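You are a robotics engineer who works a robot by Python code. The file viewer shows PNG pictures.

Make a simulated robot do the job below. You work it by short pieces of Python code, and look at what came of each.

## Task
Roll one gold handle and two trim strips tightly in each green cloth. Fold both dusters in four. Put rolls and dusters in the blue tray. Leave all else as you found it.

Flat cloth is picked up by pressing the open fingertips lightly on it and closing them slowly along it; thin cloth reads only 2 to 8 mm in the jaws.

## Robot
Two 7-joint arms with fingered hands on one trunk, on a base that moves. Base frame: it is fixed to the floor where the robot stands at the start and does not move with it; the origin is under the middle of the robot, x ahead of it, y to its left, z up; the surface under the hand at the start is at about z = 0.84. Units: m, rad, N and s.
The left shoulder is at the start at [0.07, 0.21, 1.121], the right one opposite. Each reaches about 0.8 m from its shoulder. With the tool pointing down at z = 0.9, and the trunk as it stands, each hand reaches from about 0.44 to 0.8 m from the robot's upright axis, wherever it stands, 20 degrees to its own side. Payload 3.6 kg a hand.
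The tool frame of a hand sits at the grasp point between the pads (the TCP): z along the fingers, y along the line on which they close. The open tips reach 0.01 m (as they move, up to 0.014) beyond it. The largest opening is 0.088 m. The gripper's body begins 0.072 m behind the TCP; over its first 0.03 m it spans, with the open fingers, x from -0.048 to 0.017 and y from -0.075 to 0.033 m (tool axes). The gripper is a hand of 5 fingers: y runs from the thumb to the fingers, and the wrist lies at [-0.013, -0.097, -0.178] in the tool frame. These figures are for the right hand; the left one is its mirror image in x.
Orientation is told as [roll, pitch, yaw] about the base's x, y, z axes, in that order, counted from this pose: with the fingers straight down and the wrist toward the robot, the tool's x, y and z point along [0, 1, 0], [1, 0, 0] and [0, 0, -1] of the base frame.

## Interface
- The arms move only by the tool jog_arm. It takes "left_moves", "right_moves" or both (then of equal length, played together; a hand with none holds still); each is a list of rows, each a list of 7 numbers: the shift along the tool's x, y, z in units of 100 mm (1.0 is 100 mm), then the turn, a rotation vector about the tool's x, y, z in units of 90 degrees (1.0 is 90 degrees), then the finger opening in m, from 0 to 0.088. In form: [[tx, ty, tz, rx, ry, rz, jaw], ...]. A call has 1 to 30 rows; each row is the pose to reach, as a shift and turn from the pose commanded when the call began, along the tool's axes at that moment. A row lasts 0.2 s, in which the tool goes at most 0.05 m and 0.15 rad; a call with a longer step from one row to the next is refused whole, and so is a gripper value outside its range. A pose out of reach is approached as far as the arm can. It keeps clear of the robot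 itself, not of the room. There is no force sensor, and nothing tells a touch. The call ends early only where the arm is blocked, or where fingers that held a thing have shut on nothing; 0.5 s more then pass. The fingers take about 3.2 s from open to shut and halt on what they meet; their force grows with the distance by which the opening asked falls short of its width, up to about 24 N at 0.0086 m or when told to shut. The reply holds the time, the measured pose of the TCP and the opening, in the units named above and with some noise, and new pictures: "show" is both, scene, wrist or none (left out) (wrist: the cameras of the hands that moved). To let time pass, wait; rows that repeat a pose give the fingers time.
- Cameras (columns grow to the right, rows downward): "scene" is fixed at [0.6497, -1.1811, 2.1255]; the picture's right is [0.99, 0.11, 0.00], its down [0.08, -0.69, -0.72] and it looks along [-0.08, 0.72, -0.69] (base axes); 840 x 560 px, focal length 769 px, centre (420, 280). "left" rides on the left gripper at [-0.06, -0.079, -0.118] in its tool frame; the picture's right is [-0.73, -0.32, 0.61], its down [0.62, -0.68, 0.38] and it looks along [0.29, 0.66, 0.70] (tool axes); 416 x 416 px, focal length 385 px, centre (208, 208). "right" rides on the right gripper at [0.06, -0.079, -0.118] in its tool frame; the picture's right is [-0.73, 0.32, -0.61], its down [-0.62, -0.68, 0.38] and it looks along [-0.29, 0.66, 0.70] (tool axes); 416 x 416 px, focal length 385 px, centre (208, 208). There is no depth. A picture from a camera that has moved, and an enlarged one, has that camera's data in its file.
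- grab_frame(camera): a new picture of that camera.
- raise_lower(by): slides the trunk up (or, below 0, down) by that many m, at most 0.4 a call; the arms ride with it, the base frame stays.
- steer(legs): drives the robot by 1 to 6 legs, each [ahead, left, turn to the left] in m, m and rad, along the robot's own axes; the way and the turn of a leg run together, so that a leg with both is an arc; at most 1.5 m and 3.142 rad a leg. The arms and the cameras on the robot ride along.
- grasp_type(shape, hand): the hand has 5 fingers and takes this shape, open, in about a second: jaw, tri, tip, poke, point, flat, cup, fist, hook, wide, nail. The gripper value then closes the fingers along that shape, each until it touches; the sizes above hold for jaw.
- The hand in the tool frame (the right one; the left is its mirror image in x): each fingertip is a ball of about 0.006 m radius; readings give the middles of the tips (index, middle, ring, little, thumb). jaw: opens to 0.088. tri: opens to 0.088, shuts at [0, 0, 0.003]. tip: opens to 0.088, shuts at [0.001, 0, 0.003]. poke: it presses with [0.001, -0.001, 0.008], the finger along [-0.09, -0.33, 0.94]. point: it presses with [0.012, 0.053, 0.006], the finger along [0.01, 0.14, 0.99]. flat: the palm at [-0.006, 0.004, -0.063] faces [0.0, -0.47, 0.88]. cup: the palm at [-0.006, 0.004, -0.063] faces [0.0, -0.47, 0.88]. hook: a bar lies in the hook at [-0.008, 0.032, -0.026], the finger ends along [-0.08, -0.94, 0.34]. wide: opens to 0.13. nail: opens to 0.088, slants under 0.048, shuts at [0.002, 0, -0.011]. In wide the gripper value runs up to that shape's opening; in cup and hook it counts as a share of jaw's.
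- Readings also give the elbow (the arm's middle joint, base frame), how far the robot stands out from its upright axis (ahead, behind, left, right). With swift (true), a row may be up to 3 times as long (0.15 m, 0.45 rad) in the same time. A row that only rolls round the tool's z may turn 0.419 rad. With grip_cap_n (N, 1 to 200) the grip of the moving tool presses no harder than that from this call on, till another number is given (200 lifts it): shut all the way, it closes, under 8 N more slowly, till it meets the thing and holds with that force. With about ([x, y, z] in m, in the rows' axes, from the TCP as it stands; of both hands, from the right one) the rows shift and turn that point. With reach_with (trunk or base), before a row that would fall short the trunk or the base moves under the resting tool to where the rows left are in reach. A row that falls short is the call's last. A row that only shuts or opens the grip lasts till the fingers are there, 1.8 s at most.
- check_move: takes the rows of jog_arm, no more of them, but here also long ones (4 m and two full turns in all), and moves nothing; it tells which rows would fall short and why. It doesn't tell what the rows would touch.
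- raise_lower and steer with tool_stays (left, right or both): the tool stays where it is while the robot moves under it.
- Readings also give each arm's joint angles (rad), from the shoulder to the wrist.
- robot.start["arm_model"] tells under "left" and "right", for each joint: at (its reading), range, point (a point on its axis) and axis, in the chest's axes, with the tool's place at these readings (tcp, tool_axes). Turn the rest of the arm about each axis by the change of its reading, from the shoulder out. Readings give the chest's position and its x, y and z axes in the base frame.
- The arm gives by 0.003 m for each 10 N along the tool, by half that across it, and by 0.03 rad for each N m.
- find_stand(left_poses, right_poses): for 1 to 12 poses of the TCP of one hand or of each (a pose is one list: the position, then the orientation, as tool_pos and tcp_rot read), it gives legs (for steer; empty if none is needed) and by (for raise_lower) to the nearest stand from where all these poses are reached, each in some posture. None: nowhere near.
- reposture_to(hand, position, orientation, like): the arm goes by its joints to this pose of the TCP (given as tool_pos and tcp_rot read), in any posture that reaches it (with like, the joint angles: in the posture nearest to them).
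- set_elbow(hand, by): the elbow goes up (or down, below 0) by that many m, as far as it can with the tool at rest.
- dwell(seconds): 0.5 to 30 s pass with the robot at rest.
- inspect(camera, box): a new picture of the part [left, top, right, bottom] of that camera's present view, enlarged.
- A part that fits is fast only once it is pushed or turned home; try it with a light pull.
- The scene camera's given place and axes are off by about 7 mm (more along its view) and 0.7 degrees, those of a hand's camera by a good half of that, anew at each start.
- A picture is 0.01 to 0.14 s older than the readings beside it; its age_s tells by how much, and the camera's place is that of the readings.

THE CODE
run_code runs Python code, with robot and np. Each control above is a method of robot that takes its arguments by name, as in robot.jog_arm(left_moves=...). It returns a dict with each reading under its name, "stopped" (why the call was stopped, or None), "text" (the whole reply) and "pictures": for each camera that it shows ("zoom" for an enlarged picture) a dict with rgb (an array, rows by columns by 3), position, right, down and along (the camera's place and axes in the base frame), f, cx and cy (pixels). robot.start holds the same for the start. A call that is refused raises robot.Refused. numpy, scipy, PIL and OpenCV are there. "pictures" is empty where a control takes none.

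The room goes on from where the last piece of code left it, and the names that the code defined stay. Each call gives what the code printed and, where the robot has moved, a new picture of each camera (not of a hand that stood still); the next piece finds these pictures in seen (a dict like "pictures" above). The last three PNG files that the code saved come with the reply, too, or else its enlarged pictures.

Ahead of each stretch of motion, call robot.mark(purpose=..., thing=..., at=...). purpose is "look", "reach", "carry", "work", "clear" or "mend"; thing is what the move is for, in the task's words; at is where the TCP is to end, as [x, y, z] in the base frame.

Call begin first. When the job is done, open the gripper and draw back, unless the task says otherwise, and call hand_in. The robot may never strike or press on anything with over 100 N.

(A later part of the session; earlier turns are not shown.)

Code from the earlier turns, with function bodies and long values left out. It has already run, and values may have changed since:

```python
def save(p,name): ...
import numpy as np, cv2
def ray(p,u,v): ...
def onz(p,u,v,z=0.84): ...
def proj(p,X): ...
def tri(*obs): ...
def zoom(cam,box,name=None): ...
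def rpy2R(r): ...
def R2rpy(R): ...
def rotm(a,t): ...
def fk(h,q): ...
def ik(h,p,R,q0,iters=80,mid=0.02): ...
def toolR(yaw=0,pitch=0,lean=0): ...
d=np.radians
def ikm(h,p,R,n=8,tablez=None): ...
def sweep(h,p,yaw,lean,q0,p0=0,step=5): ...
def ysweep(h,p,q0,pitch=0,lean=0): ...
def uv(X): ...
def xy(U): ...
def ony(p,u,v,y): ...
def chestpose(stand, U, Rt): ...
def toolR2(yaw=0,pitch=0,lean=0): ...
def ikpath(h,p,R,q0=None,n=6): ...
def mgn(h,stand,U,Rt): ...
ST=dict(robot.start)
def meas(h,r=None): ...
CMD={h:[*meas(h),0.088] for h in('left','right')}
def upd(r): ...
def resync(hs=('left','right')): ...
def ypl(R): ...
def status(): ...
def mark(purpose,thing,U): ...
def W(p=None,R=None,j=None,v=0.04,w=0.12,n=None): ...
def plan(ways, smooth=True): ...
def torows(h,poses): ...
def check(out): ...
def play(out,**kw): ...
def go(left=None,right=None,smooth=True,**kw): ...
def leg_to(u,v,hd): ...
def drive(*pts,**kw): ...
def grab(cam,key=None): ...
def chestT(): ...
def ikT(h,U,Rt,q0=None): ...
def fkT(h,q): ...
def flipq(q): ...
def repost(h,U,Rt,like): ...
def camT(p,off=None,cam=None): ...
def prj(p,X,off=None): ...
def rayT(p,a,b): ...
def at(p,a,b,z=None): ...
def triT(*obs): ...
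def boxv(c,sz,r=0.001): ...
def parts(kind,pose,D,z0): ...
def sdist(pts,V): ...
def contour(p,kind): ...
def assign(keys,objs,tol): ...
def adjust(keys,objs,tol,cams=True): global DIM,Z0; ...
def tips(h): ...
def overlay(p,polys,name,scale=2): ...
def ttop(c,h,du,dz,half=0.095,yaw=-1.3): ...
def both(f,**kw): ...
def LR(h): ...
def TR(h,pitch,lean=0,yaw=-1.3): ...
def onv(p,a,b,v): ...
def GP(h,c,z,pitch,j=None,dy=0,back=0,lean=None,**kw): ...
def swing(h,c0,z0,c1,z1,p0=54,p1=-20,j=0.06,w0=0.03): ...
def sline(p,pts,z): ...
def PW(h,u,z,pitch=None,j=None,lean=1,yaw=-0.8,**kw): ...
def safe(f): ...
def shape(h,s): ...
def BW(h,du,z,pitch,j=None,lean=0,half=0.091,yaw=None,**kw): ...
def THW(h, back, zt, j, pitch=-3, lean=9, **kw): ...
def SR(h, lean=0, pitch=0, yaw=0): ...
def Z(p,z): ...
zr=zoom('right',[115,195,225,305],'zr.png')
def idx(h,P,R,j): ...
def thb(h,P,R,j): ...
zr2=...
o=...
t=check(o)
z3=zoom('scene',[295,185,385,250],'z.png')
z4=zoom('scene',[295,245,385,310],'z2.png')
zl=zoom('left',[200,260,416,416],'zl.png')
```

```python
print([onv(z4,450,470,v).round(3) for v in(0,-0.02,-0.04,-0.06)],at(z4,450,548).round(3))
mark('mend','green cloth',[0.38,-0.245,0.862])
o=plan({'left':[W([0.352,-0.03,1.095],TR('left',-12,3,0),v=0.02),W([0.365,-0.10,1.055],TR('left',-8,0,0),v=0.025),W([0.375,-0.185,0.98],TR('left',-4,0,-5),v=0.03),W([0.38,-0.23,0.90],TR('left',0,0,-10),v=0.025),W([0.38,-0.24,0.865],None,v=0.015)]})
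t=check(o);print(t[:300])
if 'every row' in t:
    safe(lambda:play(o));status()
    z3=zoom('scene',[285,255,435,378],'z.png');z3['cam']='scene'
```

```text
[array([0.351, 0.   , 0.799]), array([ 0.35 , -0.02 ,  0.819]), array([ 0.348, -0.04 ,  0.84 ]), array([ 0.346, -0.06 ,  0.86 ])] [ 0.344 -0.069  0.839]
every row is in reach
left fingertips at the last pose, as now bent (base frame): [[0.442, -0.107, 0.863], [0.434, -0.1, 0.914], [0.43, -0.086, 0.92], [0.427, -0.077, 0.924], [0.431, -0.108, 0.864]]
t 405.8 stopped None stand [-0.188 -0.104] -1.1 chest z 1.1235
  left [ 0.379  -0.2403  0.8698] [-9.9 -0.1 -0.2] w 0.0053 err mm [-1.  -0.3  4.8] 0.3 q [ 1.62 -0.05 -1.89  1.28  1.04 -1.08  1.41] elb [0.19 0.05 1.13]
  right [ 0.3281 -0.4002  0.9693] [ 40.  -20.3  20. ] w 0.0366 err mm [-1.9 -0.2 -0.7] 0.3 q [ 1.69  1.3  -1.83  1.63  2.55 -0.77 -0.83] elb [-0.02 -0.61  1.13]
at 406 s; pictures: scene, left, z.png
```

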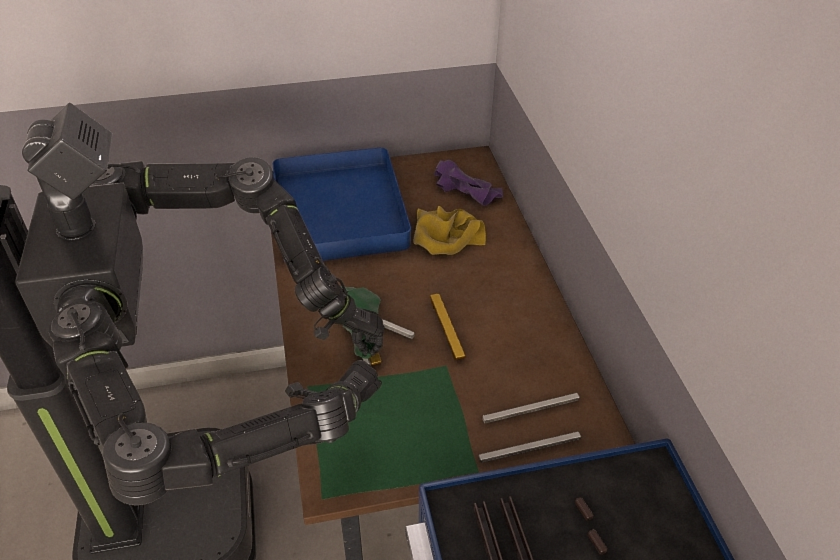

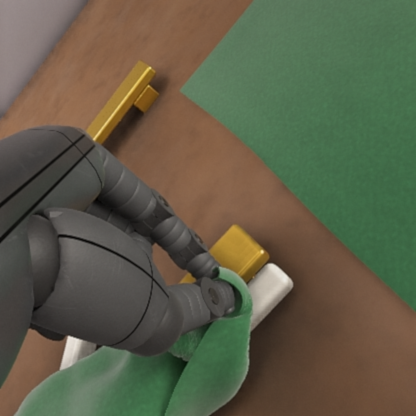

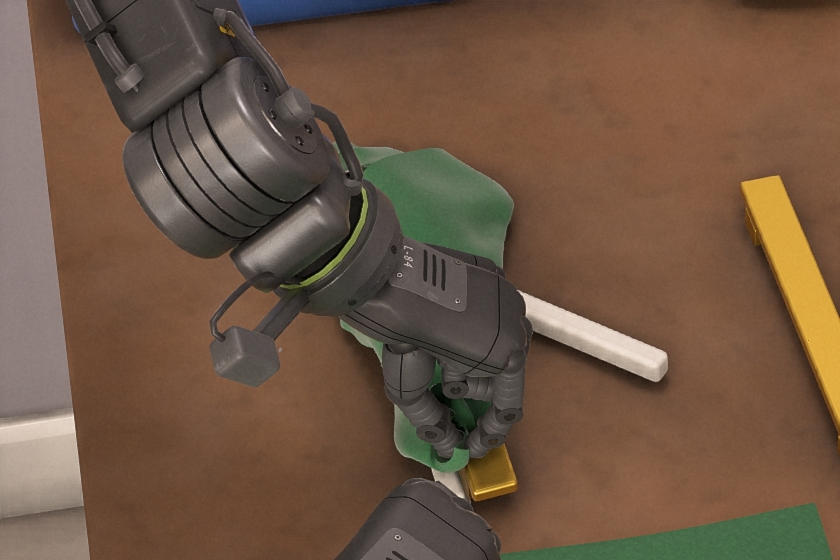

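```python
mark('mend','green cloth',[0.31,-0.12,0.92])
safe(lambda:go(left=[W([0.372,-0.225,0.895],None,v=0.015),W([0.32,-0.13,0.925],TR('left',0,10,0),v=0.025)]))
status()
z3=zoom('scene',[285,255,435,378],'z.png');z3['cam']='scene'
```

```text
t 408.6 stopped None stand [-0.188 -0.104] -1.1 chest z 1.1233
  left [ 0.3202 -0.1297  0.9251] [ -0.1   0.  -10. ] w 0.005 err mm [0.2 0.3 0.1] 0.1 q [ 1.74  0.42 -1.83  1.94  0.96 -1.21  1.78] elb [0.17 0.2  1.16]
  right [ 0.3293 -0.4007  0.9688] [ 40.  -20.2  20. ] w 0.0366 err mm [-0.7 -0.7 -1.2] 0.2 q [ 1.69  1.31 -1.82  1.63  2.55 -0.77 -0.83] elb [-0.02 -0.61  1.13]
at 409 s; pictures: scene, left, z.png
```

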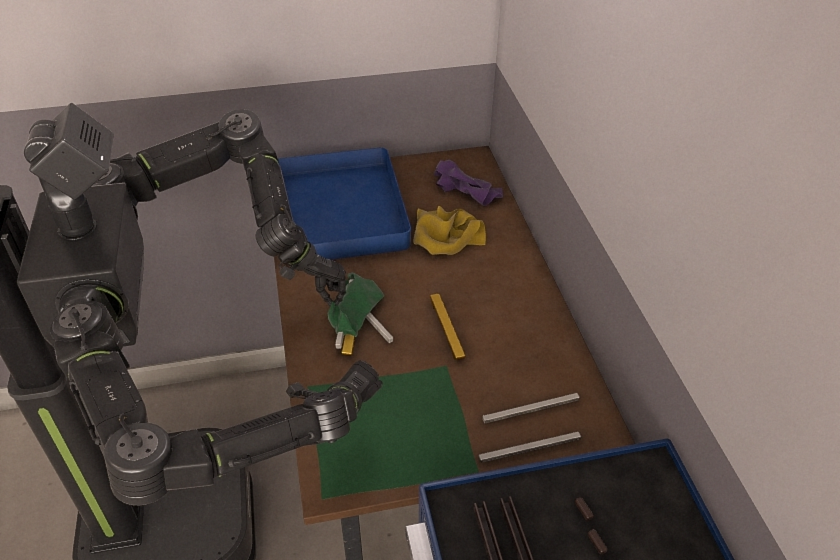

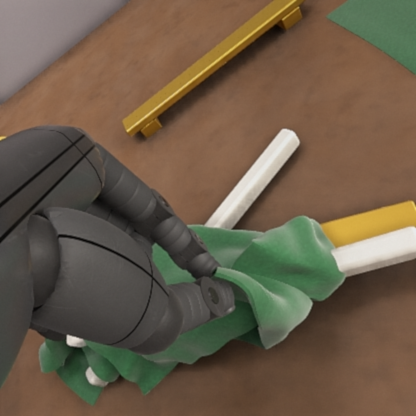

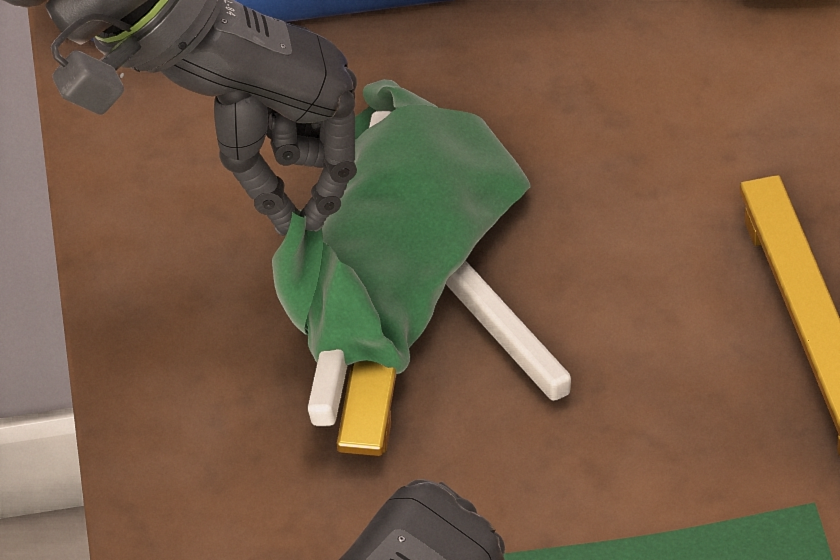

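```python
zl=zoom('left',[290,170,416,296],'zl.png');zl['cam']='left'
z4=zoom('scene',[325,320,385,360],'z.png');z4['cam']='scene'
rp=grab('right');save(rp,'r.png')
```

```text
at 411 s; pictures: zl.png, z.png, r.png
```

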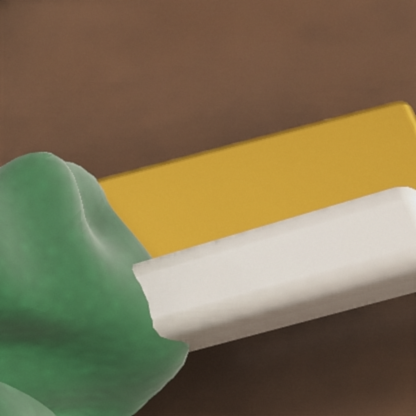

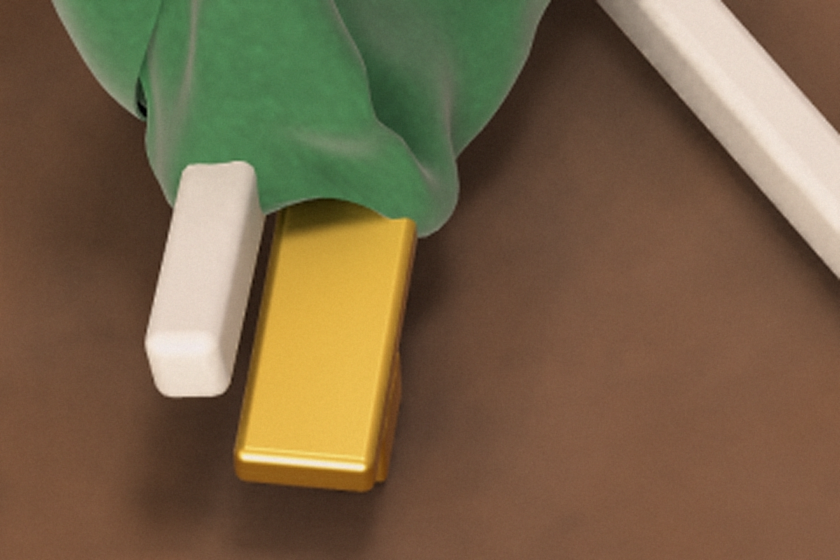

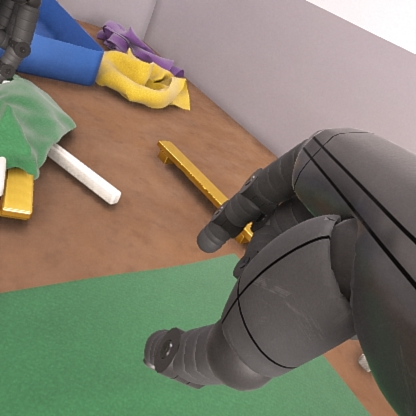

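```python
print('handle front top corner',triT((zl,406,100),(z4,376,460),(rp,31,212)))
print('handle rear top corner',triT((z4,237,452),(rp,1,208)))
print('handle at cloth',triT((zl,100,180),(z4,415,222)))
print('strip front top corner',triT((zl,408,187),(z4,219,340)))
print('strip at cloth front top',triT((zl,134,264),(z4,252,162)))
print('free strip end',triT((z3,562,380),(rp,115,194)),at(z3,562,380,0.85),at(z3,455,272,0.85))
lp=grab('left');print(triT((z3,562,380),(lp,290,134)),triT((z3,458,270),(lp,213,222)))
print('other ends',triT((z3,378,118),(lp,93,378)),triT((z3,378,118),(lp,75,342)))
```

```text
handle front top corner (array([ 0.3401, -0.2253,  0.8583]), [0.0001, 0.0006, 0.0006])
handle rear top corner (array([ 0.3194, -0.2191,  0.8584]), [0.0007, 0.0007])
handle at cloth (array([ 0.3536, -0.1808,  0.8631]), [0.0002, 0.0002])
strip front top corner (array([ 0.3188, -0.2119,  0.878 ]), [0.0003, 0.0003])
strip at cloth front top (array([ 0.3292, -0.1769,  0.879 ]), [0.0003, 0.0003])
free strip end (array([ 0.4332, -0.1947,  0.8502]), [0.0, 0.0]) [ 0.4332 -0.1945  0.85  ] [ 0.3942 -0.111   0.85  ]
(array([ 0.4319, -0.1999,  0.8553]), [0.0007, 0.0007]) (array([ 0.3933, -0.128 ,  0.8682]), [0.0007, 0.0007])
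other ends (array([0.3722, 0.0178, 0.8293]), [0.009, 0.009]) (array([ 0.3711, -0.0151,  0.871 ]), [0.0012, 0.0012])
at 413 s; pictures: none, as the robot has not moved
```

```python
mark('mend','trim strip',[0.317,-0.198,0.875])
RR=TR('right',0,15,-17)
o=plan({'left':[W([0.335,-0.105,0.92],TR('left',0,20,0)),W([0.34,-0.095,0.915])],'right':[W([0.31,-0.26,0.925],TR('right',0,15,-5),0.03),W([0.312,-0.212,0.898],RR,0.028)]})
t=check(o);print(t[:300])
if 'every row' in t:
    safe(lambda:play(o));status()
    z4=zoom('scene',[320,305,395,355],'z.png');z4['cam']='scene'
    zr=zoom('right',[60,150,260,350],'zr.png');zr['cam']='right'
```

```text
every row is in reach
left fingertips at the last pose, as now bent (base frame): [[0.358, 0.018, 0.914], [0.343, 0.04, 0.959], [0.337, 0.054, 0.96], [0.332, 0.063, 0.96], [0.347, 0.015, 0.914]]
right fingertips at the last pose, as now bent (base frame): [[0.389, -0.1, 0.894], [0.361, -0.119, 0.933
t 416.7 stopped None stand [-0.188 -0.104] -1.1 chest z 1.1248
  left [ 0.3403 -0.0946  0.9154] [ -0.2  -0.1 -19.9] w 0.005 err mm [0.3 0.4 0.4] 0.2 q [ 1.67  0.61 -1.84  1.96  0.87 -0.99  1.76] elb [0.15 0.25 1.14]
  right [ 0.3125 -0.212   0.8977] [-17.   -0.1  15.3] w 0.0295 err mm [ 0.5 -0.  -0.3] 0.3 q [ 1.75  0.73 -1.97  2.14  0.79 -1.18  2.02] elb [ 0.12 -0.51  1.16]
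at 417 s; pictures: scene, right, left, z.png, zr.png
```

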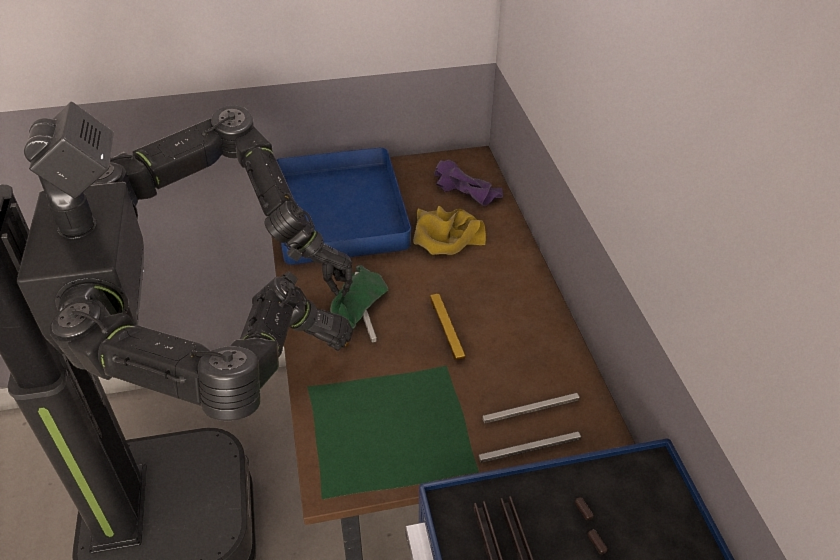

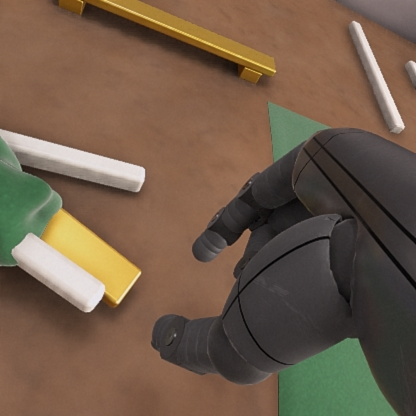

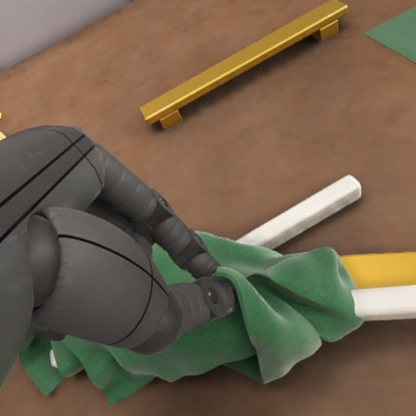

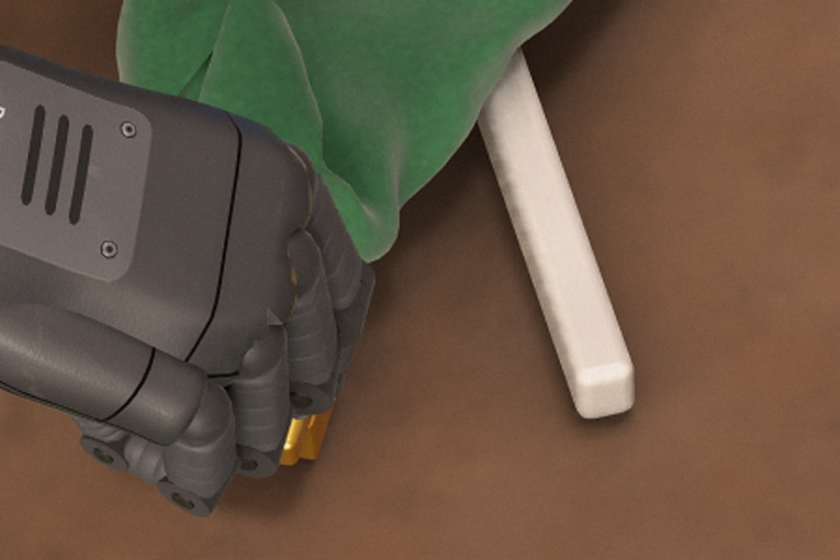

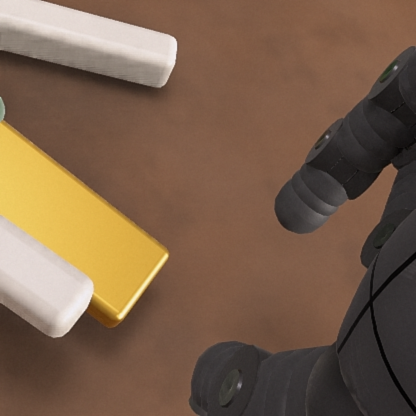

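```python
rp=grab('right');lp=grab('left')
print('strip at cloth front top',triT((rp,31,233),(lp,353,290)))
print('rear bottom',triT((rp,14,262),(lp,363,319)))
print('handle at cloth',triT((rp,62,207),(lp,340,256)))
print('end',[at(zr,90,282,h).round(4) for h in(0.876,0.879,0.882)],[at(zr,58,335,h).round(4) for h in(0.866,0.87,0.874)])
print('handle end',at(zr,168,252,0.8585),at(zr,118,322,0.8585))
```

```text
strip at cloth front top (array([ 0.3281, -0.1469,  0.8758]), [0.0004, 0.0004])
rear bottom (array([ 0.317 , -0.1444,  0.87  ]), [0.0006, 0.0006])
handle at cloth (array([ 0.3515, -0.1538,  0.8643]), [0.0001, 0.0001])
end [array([ 0.3124, -0.1799,  0.876 ]), array([ 0.311 , -0.1796,  0.879 ]), array([ 0.3097, -0.1793,  0.882 ])] [array([ 0.3044, -0.1772,  0.866 ]), array([ 0.3029, -0.1769,  0.87  ]), array([ 0.3015, -0.1766,  0.874 ])]
handle end [ 0.3317 -0.1974  0.8585] [ 0.3126 -0.1894  0.8585]
at 417 s; pictures: none, as the robot has not moved
```

```python
RR=TR('right',0,33,-25);RL=TR('left',0,33,-20)
o=plan({'left':[W(None,RL),W(n=2),W(n=3)],'right':[W([0.308,-0.18,0.884],RR,0.028),W([0.3145,-0.164,0.874],None,None,v=0.01),W(j=0.0,n=3)]})
t=check(o);print(t[:100])
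if 'every row' in t:
    safe(lambda:play(o,grip_cap_n=22));safe(lambda:go(right=[W(n=3)]));status()
    ax=np.array([-np.sin(d(25)),-np.cos(d(25)),0])
    if 0.006<ST['right_grip_width']<0.017:
        p0=CMD['right'][0].copy()
        safe(lambda:go(left=[W([0.355,-0.065,0.905],None,n=6)],right=[W(p0+ax*0.05+[0,0,-0.004],None,n=6)]));status()
    z3=zoom('scene',[285,255,435,378],'z.png');z3['cam']='scene'
```

```text
every row is in reach
left fingertips at the last pose, as now bent (base frame): [[0.358, 0.016, 0.
STOP stopped in row 5 (left hand): the arm was blocked; the commanded pose is now the measured one ['right'] t: 418.3
left_tool_pos: [0.3523, 0.0189, 0.9142]
left_tcp_rot: [-0.471, 0.014, 0.127]
left_grip_width: 0.0015
left_shape: tip
left_fingertips: [[-0.0015, 0.0038, 0.0027], [0.0073, -0.0018, -0.0489], [0.0203, -0.0037, -0.0552], [0.0311, -0.0048, -0.0583], [0.001, -0.0049, 0.0012]]
left_joint angles: [1.641, 0.693, -1.834, 1.908, 1.025, -0.709, 1.489]
left_elbow: [0.046, 0.303, 1.135]
right_tool_pos: [0.3549, -0.0855, 0.8895]
right_tcp_rot: [0.445, -0.007, -0.059]
right_grip_width: 0.0295
right_shape: tip
right_fingertips: [[0.0003, 0.0196, 0.0027], [-0.0081, -0.0028, -0.0403], [-0.021, -0.0061,
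t 418.3 stopped stopped in row 5 (left hand): the arm was blocked; the commanded pose is now the measured one stand [-0.188 -0.104] -1.1 chest z 1.1248
  left [ 0.3401 -0.0939  0.9142] [-11.2   0.8 -27. ] w 0.0015 err mm [ 0.1  1.1 -0.8] 10.6 q [ 1.64  0.69 -1.83  1.91  1.02 -0.71  1.49] elb [0.14 0.27 1.14]
  right [ 0.3094 -0.1937  0.8895] [-21.9  -0.4  25.5] w 0.0295 err mm [ -5.1 -29.7  15.5] 8.1 q [ 1.63  0.75 -1.92  2.18  0.61 -1.18  2.24] elb [ 0.11 -0.51  1.13]
t 420.7 stopped None stand [-0.188 -0.104] -1.1 chest z 1.1248
  left [ 0.3406 -0.0946  0.9143] [-11.2   0.9 -27. ] w 0.0015 err mm [ 0.5 -0.7  0.1] 0.1 q [ 1.64  0.69 -1.83  1.91  1.03 -0.71  1.49] elb [0.14 0.27 1.14]
  right [ 0.3095 -0.194   0.8894] [-21.9  -0.4  25.3] w 0.0 err mm [ 0.1 -0.3 -0.1] 0.2 q [ 1.63  0.75 -1.92  2.18  0.61 -1.18  2.24] elb [ 0.11 -0.51  1.13]
at 421 s; pictures: scene, right, left, z.png
```

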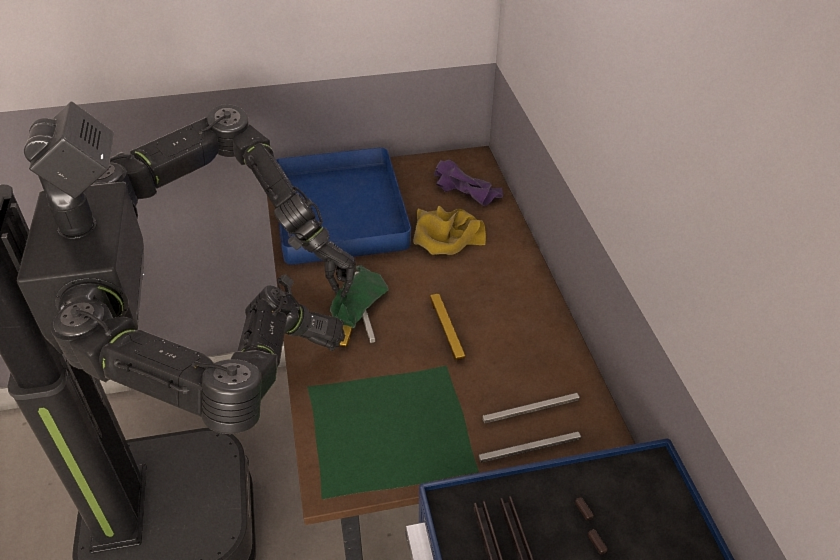

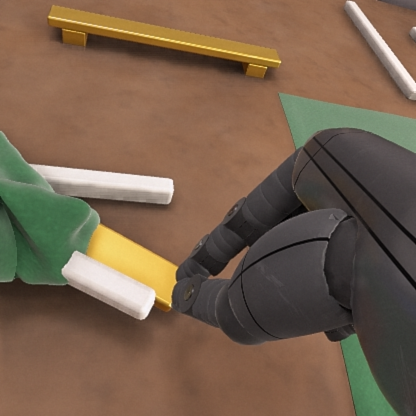

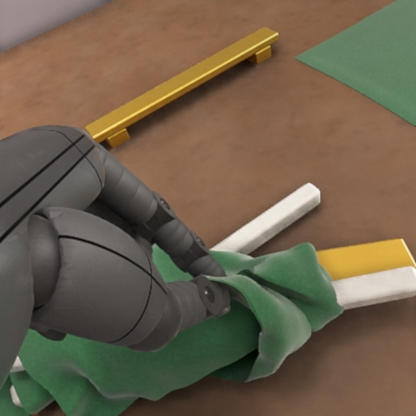

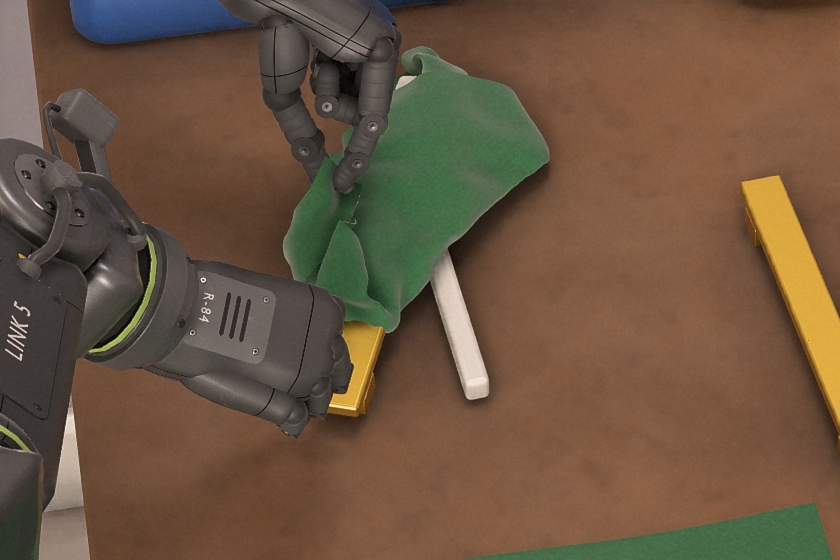

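```python
z4=zoom('scene',[335,255,405,305],'z.png');z4['cam']='scene'
zl=zoom('left',[0,290,126,416],'zl.png');zl['cam']='left'
```

```text
at 423 s; pictures: z.png, zl.png
```

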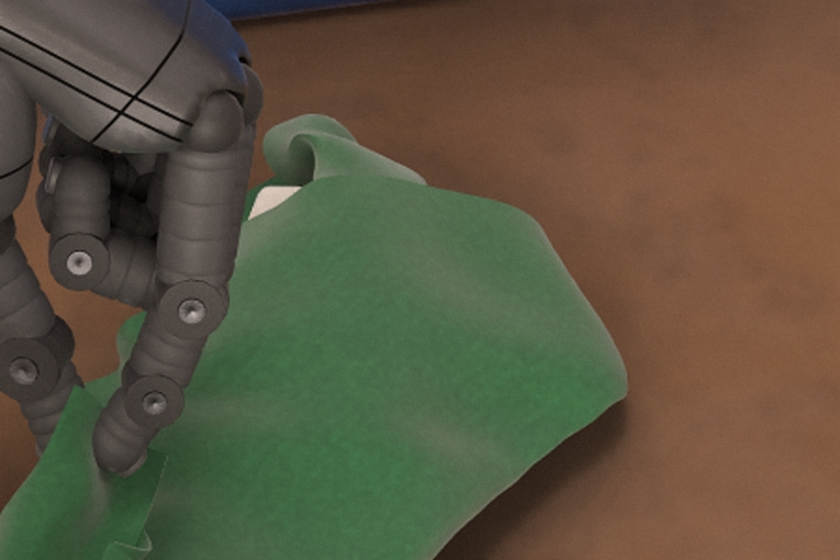

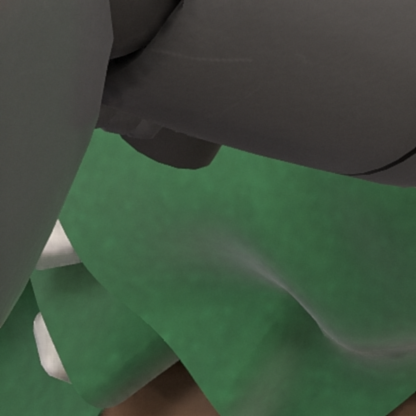

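```python
for c in[(275,190),(265,145),(310,115),(350,135),(425,180),(627,390)]: print(c,[at(z4,*c,h).round(3) for h in(0.842,0.852,0.862)])
mark('mend','green cloth',[0.405,0.036,0.849])
RL=TR('left',-1,5,-15)
o=plan({'left':[W(j=0.025,n=3),W([0.355,-0.06,0.935],None,0.04),W([0.40,0.036,0.915],RL,0.055),W([0.402,0.038,0.885])],'right':[W(j=0.01,n=3),W(j=0.02),W(j=0.03),W()]})
t=check(o);print(t[:100])
if 'every row' in t:
    safe(lambda:play(o,grip_cap_n=16));status()
    z4=zoom('scene',[335,255,405,305],'z.png');z4['cam']='scene'
```

```text
(275, 190) [array([0.394, 0.045, 0.842]), array([0.393, 0.034, 0.852]), array([0.392, 0.024, 0.862])]
(265, 145) [array([0.394, 0.06 , 0.842]), array([0.393, 0.049, 0.852]), array([0.392, 0.038, 0.862])]
(310, 115) [array([0.406, 0.067, 0.842]), array([0.404, 0.056, 0.852]), array([0.403, 0.046, 0.862])]
(350, 135) [array([0.413, 0.059, 0.842]), array([0.412, 0.048, 0.852]), array([0.411, 0.037, 0.862])]
(425, 180) [array([0.427, 0.041, 0.842]), array([0.426, 0.03 , 0.852]), array([0.424, 0.02 , 0.862])]
(627, 390) [array([ 0.458, -0.033,  0.842]), array([ 0.456, -0.043,  0.852]), array([ 0.455, -0.053,  0.862])]
every row is in reach
left fingertips at the last pose, as now bent (base frame): [[0.374, 0.162, 0.
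t 426.7 stopped None stand [-0.188 -0.104] -1.1 chest z 1.1244
  left [0.4022 0.0377 0.885 ] [-15.2  -1.2  -5.1] w 0.057 err mm [ 0.2 -0.3  0. ] 0.3 q [ 1.71  0.79 -1.96  1.73  1.11 -0.74  0.99] elb [0.12 0.3  1.15]
  right [ 0.3095 -0.1937  0.8895] [-21.9  -0.4  25.3] w 0.0288 err mm [ 0.1 -0.   0. ] 0.2 q [ 1.63  0.75 -1.92  2.18  0.61 -1.18  2.24] elb [ 0.11 -0.51  1.13]
at 427 s; pictures: scene, right, left, z.png
```

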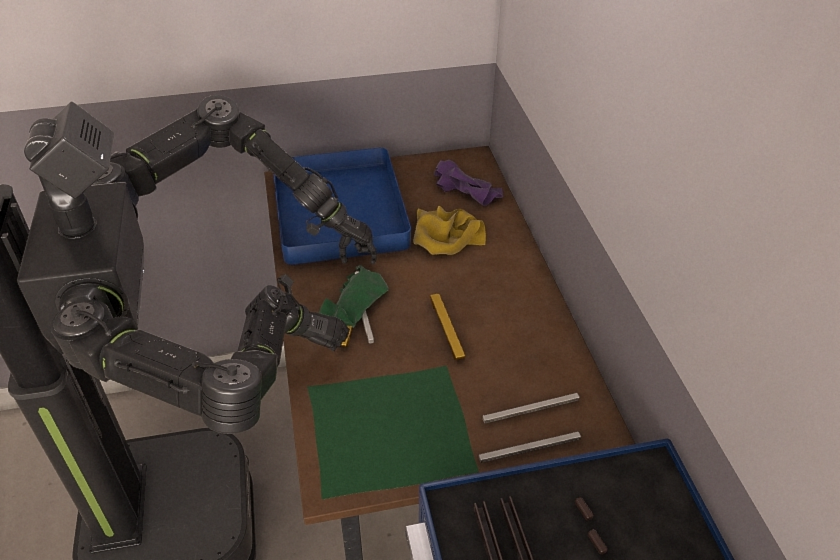

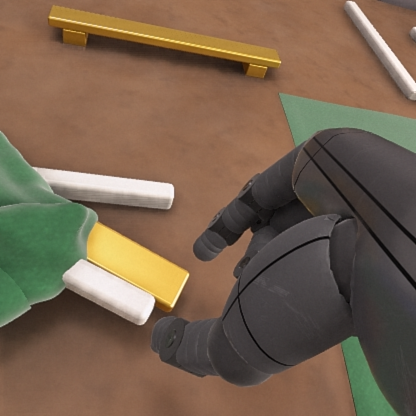

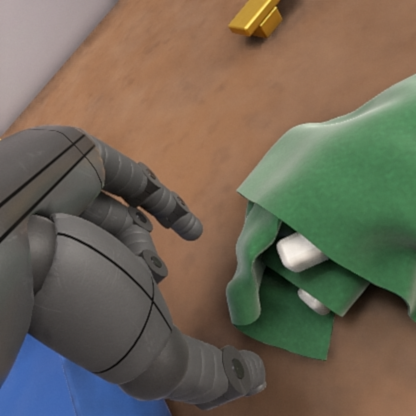

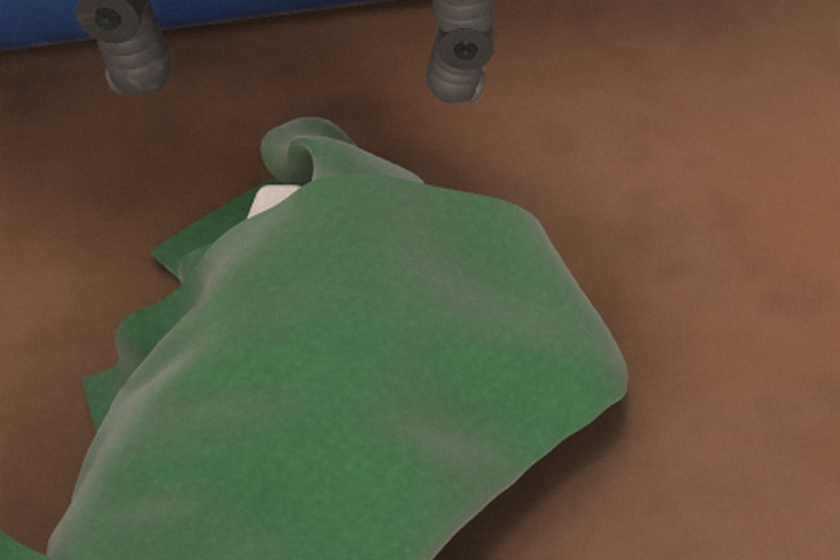

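```python
lp=grab('left');rp=grab('right')
print('strip end corner',triT((z4,260,187),(lp,289,268)),triT((z4,298,186),(lp,277,244)))
print('bunch',triT((z4,263,150),(lp,240,322)),triT((z4,310,117),(lp,227,290)),triT((z4,325,135),(lp,240,268)))
print('tail corner',triT((z4,335,176),(lp,237,191)),triT((z4,420,180),(lp,237,191)),triT((z4,525,208),(lp,237,191)))
print('flap corner',triT((z4,153,256),(lp,328,359)))
print('lower strip end',at(lp,300,293,0.85))
print('near end',[at(rp,155,302,h).round(4) for h in(0.873,0.876)],[at(rp,80,260,h).round(4) for h in(0.873,0.876)],at(rp,189,274,0.8585))
```

```text
strip end corner (array([0.3874, 0.0123, 0.8741]), [0.0002, 0.0002]) (array([0.3957, 0.0083, 0.8772]), [0.0006, 0.0006])
bunch (array([0.3936, 0.0422, 0.859 ]), [0.0023, 0.0023]) (array([0.4026, 0.0361, 0.871 ]), [0.0008, 0.0008]) (array([0.4039, 0.0259, 0.8739]), [0.0001, 0.0001])
tail corner (array([0.4067, 0.0002, 0.8934]), [0.0075, 0.0075]) (array([0.4224, 0.0016, 0.8827]), [0.0031, 0.0031]) (array([0.4428, 0.0022, 0.8658]), [0.0003, 0.0003])
flap corner (array([0.3652, 0.0286, 0.8434]), [0.0003, 0.0003])
lower strip end [0.3896 0.0174 0.85  ]
near end [array([ 0.3079, -0.1801,  0.873 ]), array([ 0.3065, -0.1797,  0.876 ])] [array([ 0.3245, -0.1476,  0.873 ]), array([ 0.3228, -0.1479,  0.876 ])] [ 0.3308 -0.1977  0.8585]
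at 427 s; pictures: none, as the robot has not moved
```

```python
mark('mend','trim strip',[0.310,-0.164,0.872])
RR=TR('right',0,20,-25)
o=plan({'left':[W([0.403,0.037,0.858],None,0.045,n=3),W(n=1),W(j=0.0,n=7),W(n=3)],'right':[W([0.307,-0.175,0.882],RR,0.03,n=3),W([0.3105,-0.164,0.872],None,None,n=2),W(j=0.0,n=7),W(n=3)]},smooth=False)
t=check(o);print(t[:100])
if 'every row' in t and safe(lambda:play(o,grip_cap_n=16)):
    status()
    ax=np.array([-np.sin(d(25)),-np.cos(d(25)),0])
    if 0.006<ST['right_grip_width']<0.017:
        p0=CMD['right'][0].copy()
        safe(lambda:go(right=[W(p0+ax*0.05+[0,0,-0.002],None,n=7)]));status()
z3=zoom('scene',[285,255,435,378],'z.png');z3['cam']='scene'
```

```text
every row is in reach
left fingertips at the last pose, as now bent (base frame): [[0.404, 0.164, 0.
t 432.6 stopped None stand [-0.188 -0.104] -1.1 chest z 1.1264
  left [0.4034 0.0371 0.8577] [-15.2  -1.2  -5.1] w 0.0037 err mm [ 0.4  0.1 -0.3] 0.3 q [ 1.66  0.77 -2.    1.7   1.04 -0.69  1.04] elb [0.13 0.29 1.14]
  right [ 0.3102 -0.1649  0.8718] [-24.6   0.   19.9] w 0.0102 err mm [-0.3 -0.9 -0.2] 0.4 q [ 1.66  0.55 -1.99  2.09  0.69 -1.28  2.32] elb [ 0.15 -0.46  1.14]
t 434.6 stopped None stand [-0.188 -0.104] -1.1 chest z 1.1253
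  left [0.4035 0.0369 0.8577] [-15.2  -1.2  -5.1] w 0.0037 err mm [ 0.5 -0.1 -0.3] 0.3 q [ 1.66  0.77 -1.99  1.7   1.04 -0.69  1.04] elb [0.13 0.29 1.14]
  right [ 0.29   -0.2103  0.8696] [-24.6   0.   19.9] w 0.0043 err mm [ 0.6 -1.  -0.4] 0.4 q [ 1.69  0.72 -2.04  2.22  0.63 -1.25  2.31] elb [ 0.12 -0.5   1.14]
at 435 s; pictures: scene, right, left, z.png
```

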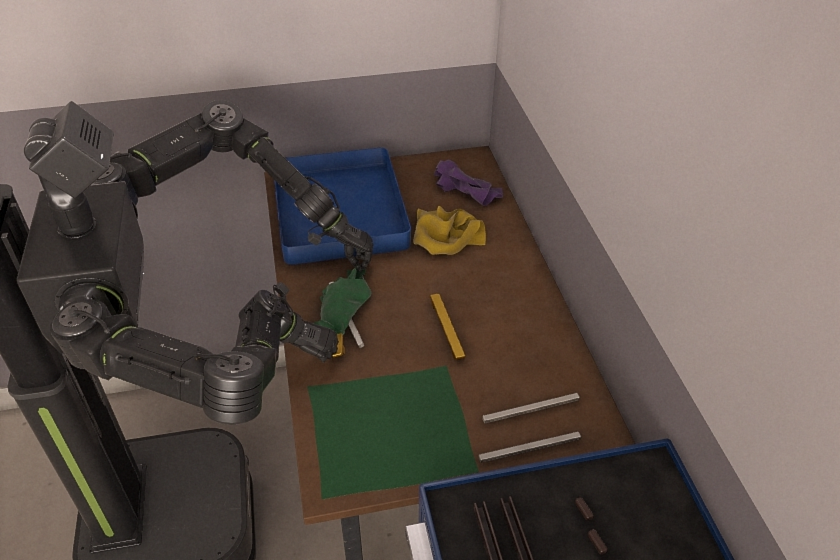

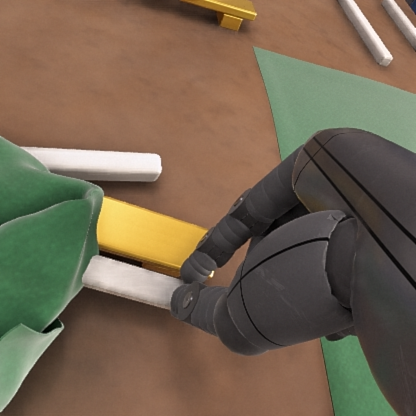

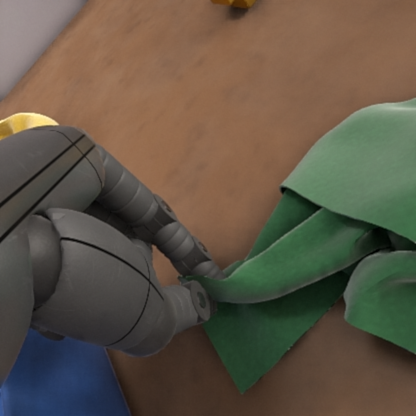

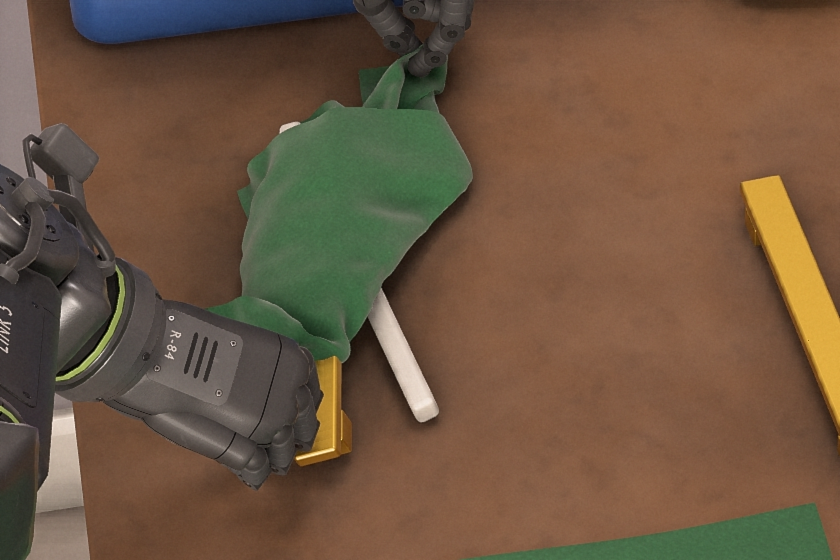

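```python
zr=zoom('right',[20,170,220,370],'zr.png');zr['cam']='right'
zl=zoom('left',[240,160,416,336],'zl.png');zl['cam']='left'
z4=zoom('scene',[305,265,385,365],'z.png');z4['cam']='scene'
print(tips('right').round(4),ST['right_fingertips'])
```

```text
[[ 0.2976 -0.2121  0.8671]
 [ 0.2786 -0.2282  0.9062]
 [ 0.2692 -0.2408  0.9082]
 [ 0.2638 -0.2492  0.9106]
 [ 0.2833 -0.2076  0.8679]] [[0.0006, 0.0077, 0.0029], [-0.0073, -0.0029, -0.0416], [-0.0211, -0.0062, -0.0487], [-0.0296, -0.0076, -0.0543], [-0.0009, -0.0072, 0.0015]]
at 437 s; pictures: zr.png, zl.png, z.png
```

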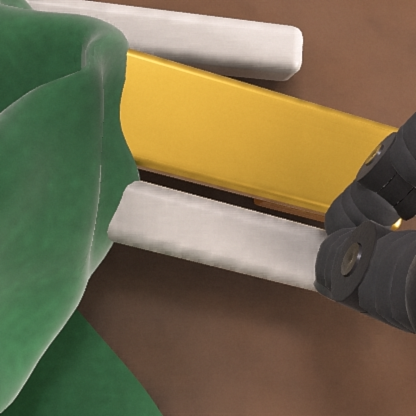

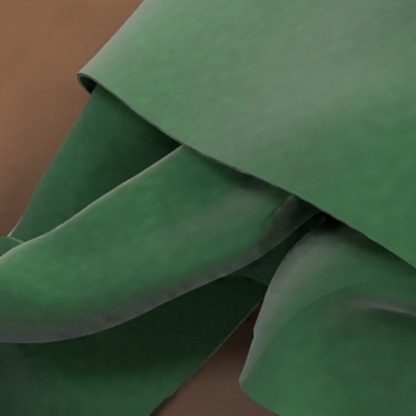

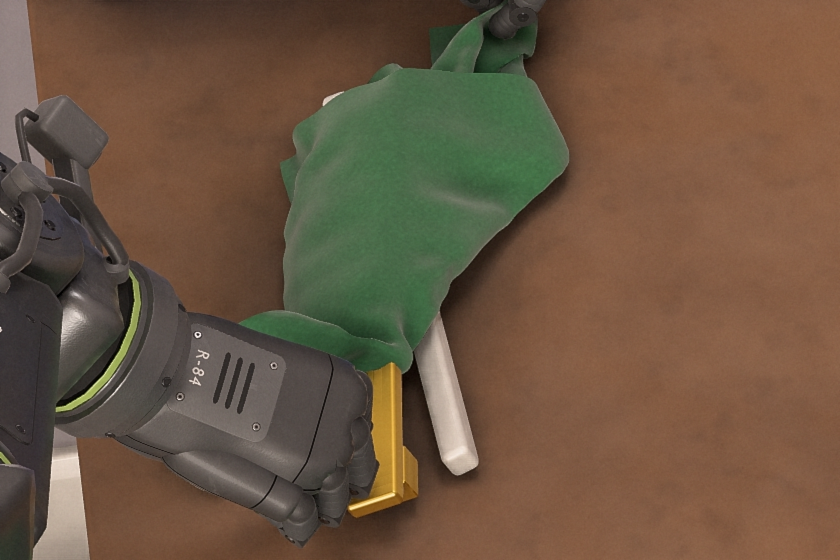

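```python
for h in(0.866,0.870,0.874): print(h,at(zr,138,182,h).round(4),at(zr,322,228,h).round(4),'rear',at(zr,112,238,h-0.008).round(4),at(zr,315,288,h-0.008).round(4))
print('handle front top edge',triT((zr,128,50),(z4,395,366)))
print([at(z4,*c,0.858).round(4) for c in[(395,366),(397,500),(352,512)]])
print('far end',at(z4,333,97,0.85),at(z4,333,97,0.87),'free strip end',at(z4,460,455,0.85),at(z4,428,325,0.85))
```

```text
0.866 [ 0.2985 -0.1681  0.866 ] [ 0.2923 -0.2025  0.866 ] rear [ 0.2909 -0.165   0.858 ] [ 0.2836 -0.203   0.858 ]
0.87 [ 0.2963 -0.168   0.87  ] [ 0.2903 -0.2013  0.87  ] rear [ 0.289 -0.165  0.862] [ 0.2819 -0.202   0.862 ]
0.874 [ 0.2941 -0.1679  0.874 ] [ 0.2883 -0.2002  0.874 ] rear [ 0.2872 -0.165   0.866 ] [ 0.2803 -0.2009  0.866 ]
handle front top edge (array([ 0.325 , -0.1633,  0.8694]), [0.0003, 0.0003])
[array([ 0.3255, -0.1531,  0.858 ]), array([ 0.316 , -0.2232,  0.858 ]), array([ 0.2981, -0.2255,  0.858 ])]
far end [0.3227 0.0147 0.85  ] [ 0.3214 -0.0061  0.87  ] free strip end [ 0.3443 -0.1985  0.85  ] [ 0.3425 -0.1263  0.85  ]
at 437 s; pictures: none, as the robot has not moved
```

```python
RR=TR('right',0,15,-10)
o=plan({'right':[W([0.289,-0.21,0.872],None,0.024,n=2),W([0.2915,-0.180,0.8715],RR,0.024,n=4),W(j=0.0,n=1),W(n=2)]},smooth=False)
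t=check(o);print(t[:100])
if 'every row' in t and safe(lambda:play(o,grip_cap_n=200)):
    status()
    zr0=zoom('right',[60,170,260,370],'zr0.png')
    ax=np.array([-np.sin(d(16)),-np.cos(d(16)),0])
    if 0.006<ST['right_grip_width']<0.017:
        p0=CMD['right'][0].copy()
        safe(lambda:go(right=[W(p0+ax*0.022,None,n=6)],smooth=False));status()
zr=zoom('right',[60,170,260,370],'zr.png');zr['cam']='right'
```

```text
every row is in reach
right fingertips at the last pose, as now bent (base frame): [[0.338, -0.074, 
t 443.3 stopped None stand [-0.188 -0.104] -1.1 chest z 1.1253
  left [0.4035 0.0369 0.8577] [-15.2  -1.2  -5.1] w 0.0037 err mm [ 0.5 -0.1 -0.3] 0.3 q [ 1.66  0.77 -1.99  1.7   1.04 -0.69  1.04] elb [0.13 0.29 1.14]
  right [ 0.2916 -0.1808  0.8712] [-9.8  0.2 15.2] w 0.0 err mm [ 0.1 -0.8 -0.3] 0.3 q [ 1.72  0.65 -2.04  2.16  0.71 -1.12  2.05] elb [ 0.13 -0.49  1.15]
at 443 s; pictures: scene, right, zr0.png, zr.png
```

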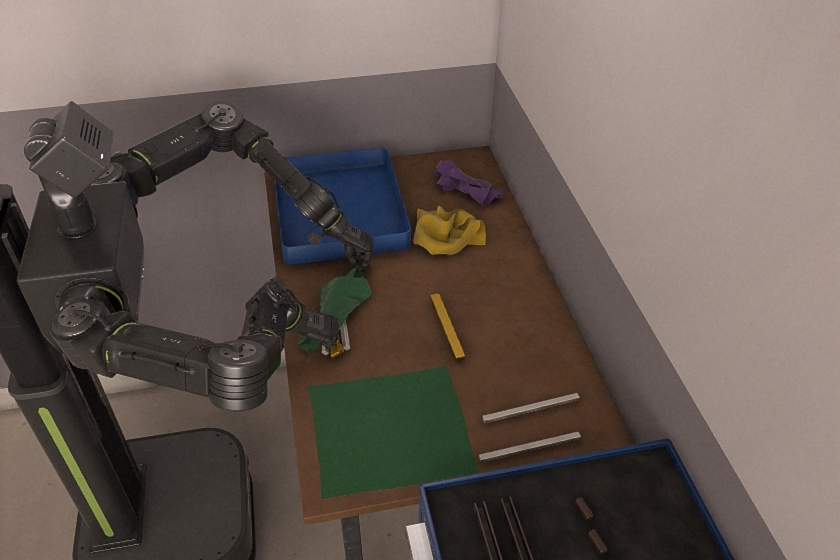

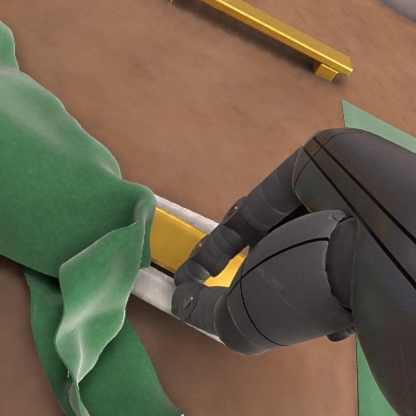

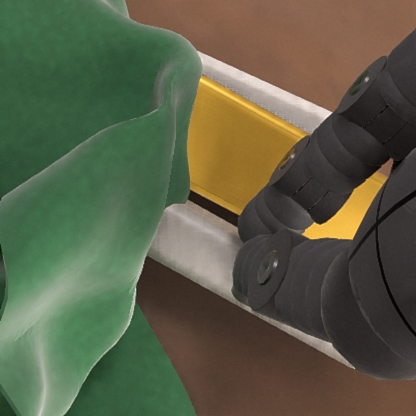

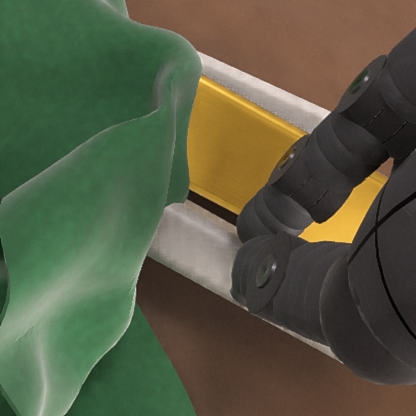

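```python
z4=zoom('scene',[295,320,370,370],'z.png');z4['cam']='scene'
zr=zoom('right',[100,170,280,350],'zr.png');zr['cam']='right'
```

```text
at 446 s; pictures: z.png, zr.png
```

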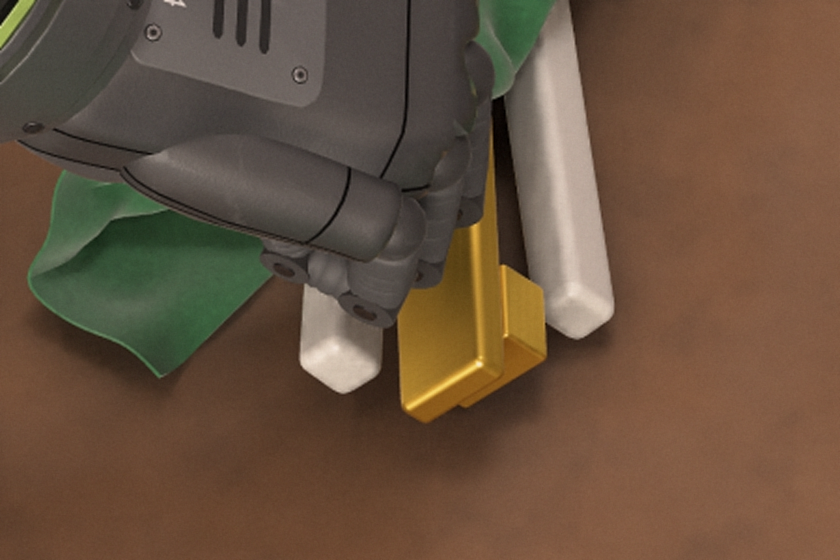

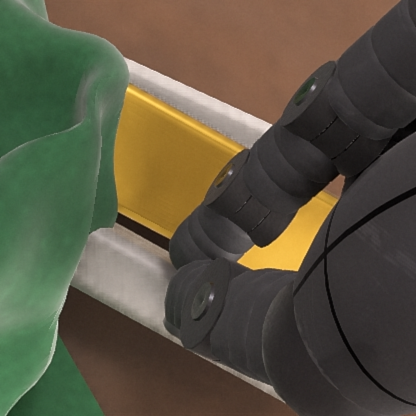

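```python
safe(lambda:go(right=[W([0.292,-0.20,0.895],TR('right',0,15,-5),0.03,n=5)]))
z4=zoom('scene',[295,305,370,365],'z.png');z4['cam']='scene'
zr=zoom('right',[40,150,260,370],'zr.png');zr['cam']='right'
```

```text
at 448 s; pictures: scene, right, z.png, zr.png
```

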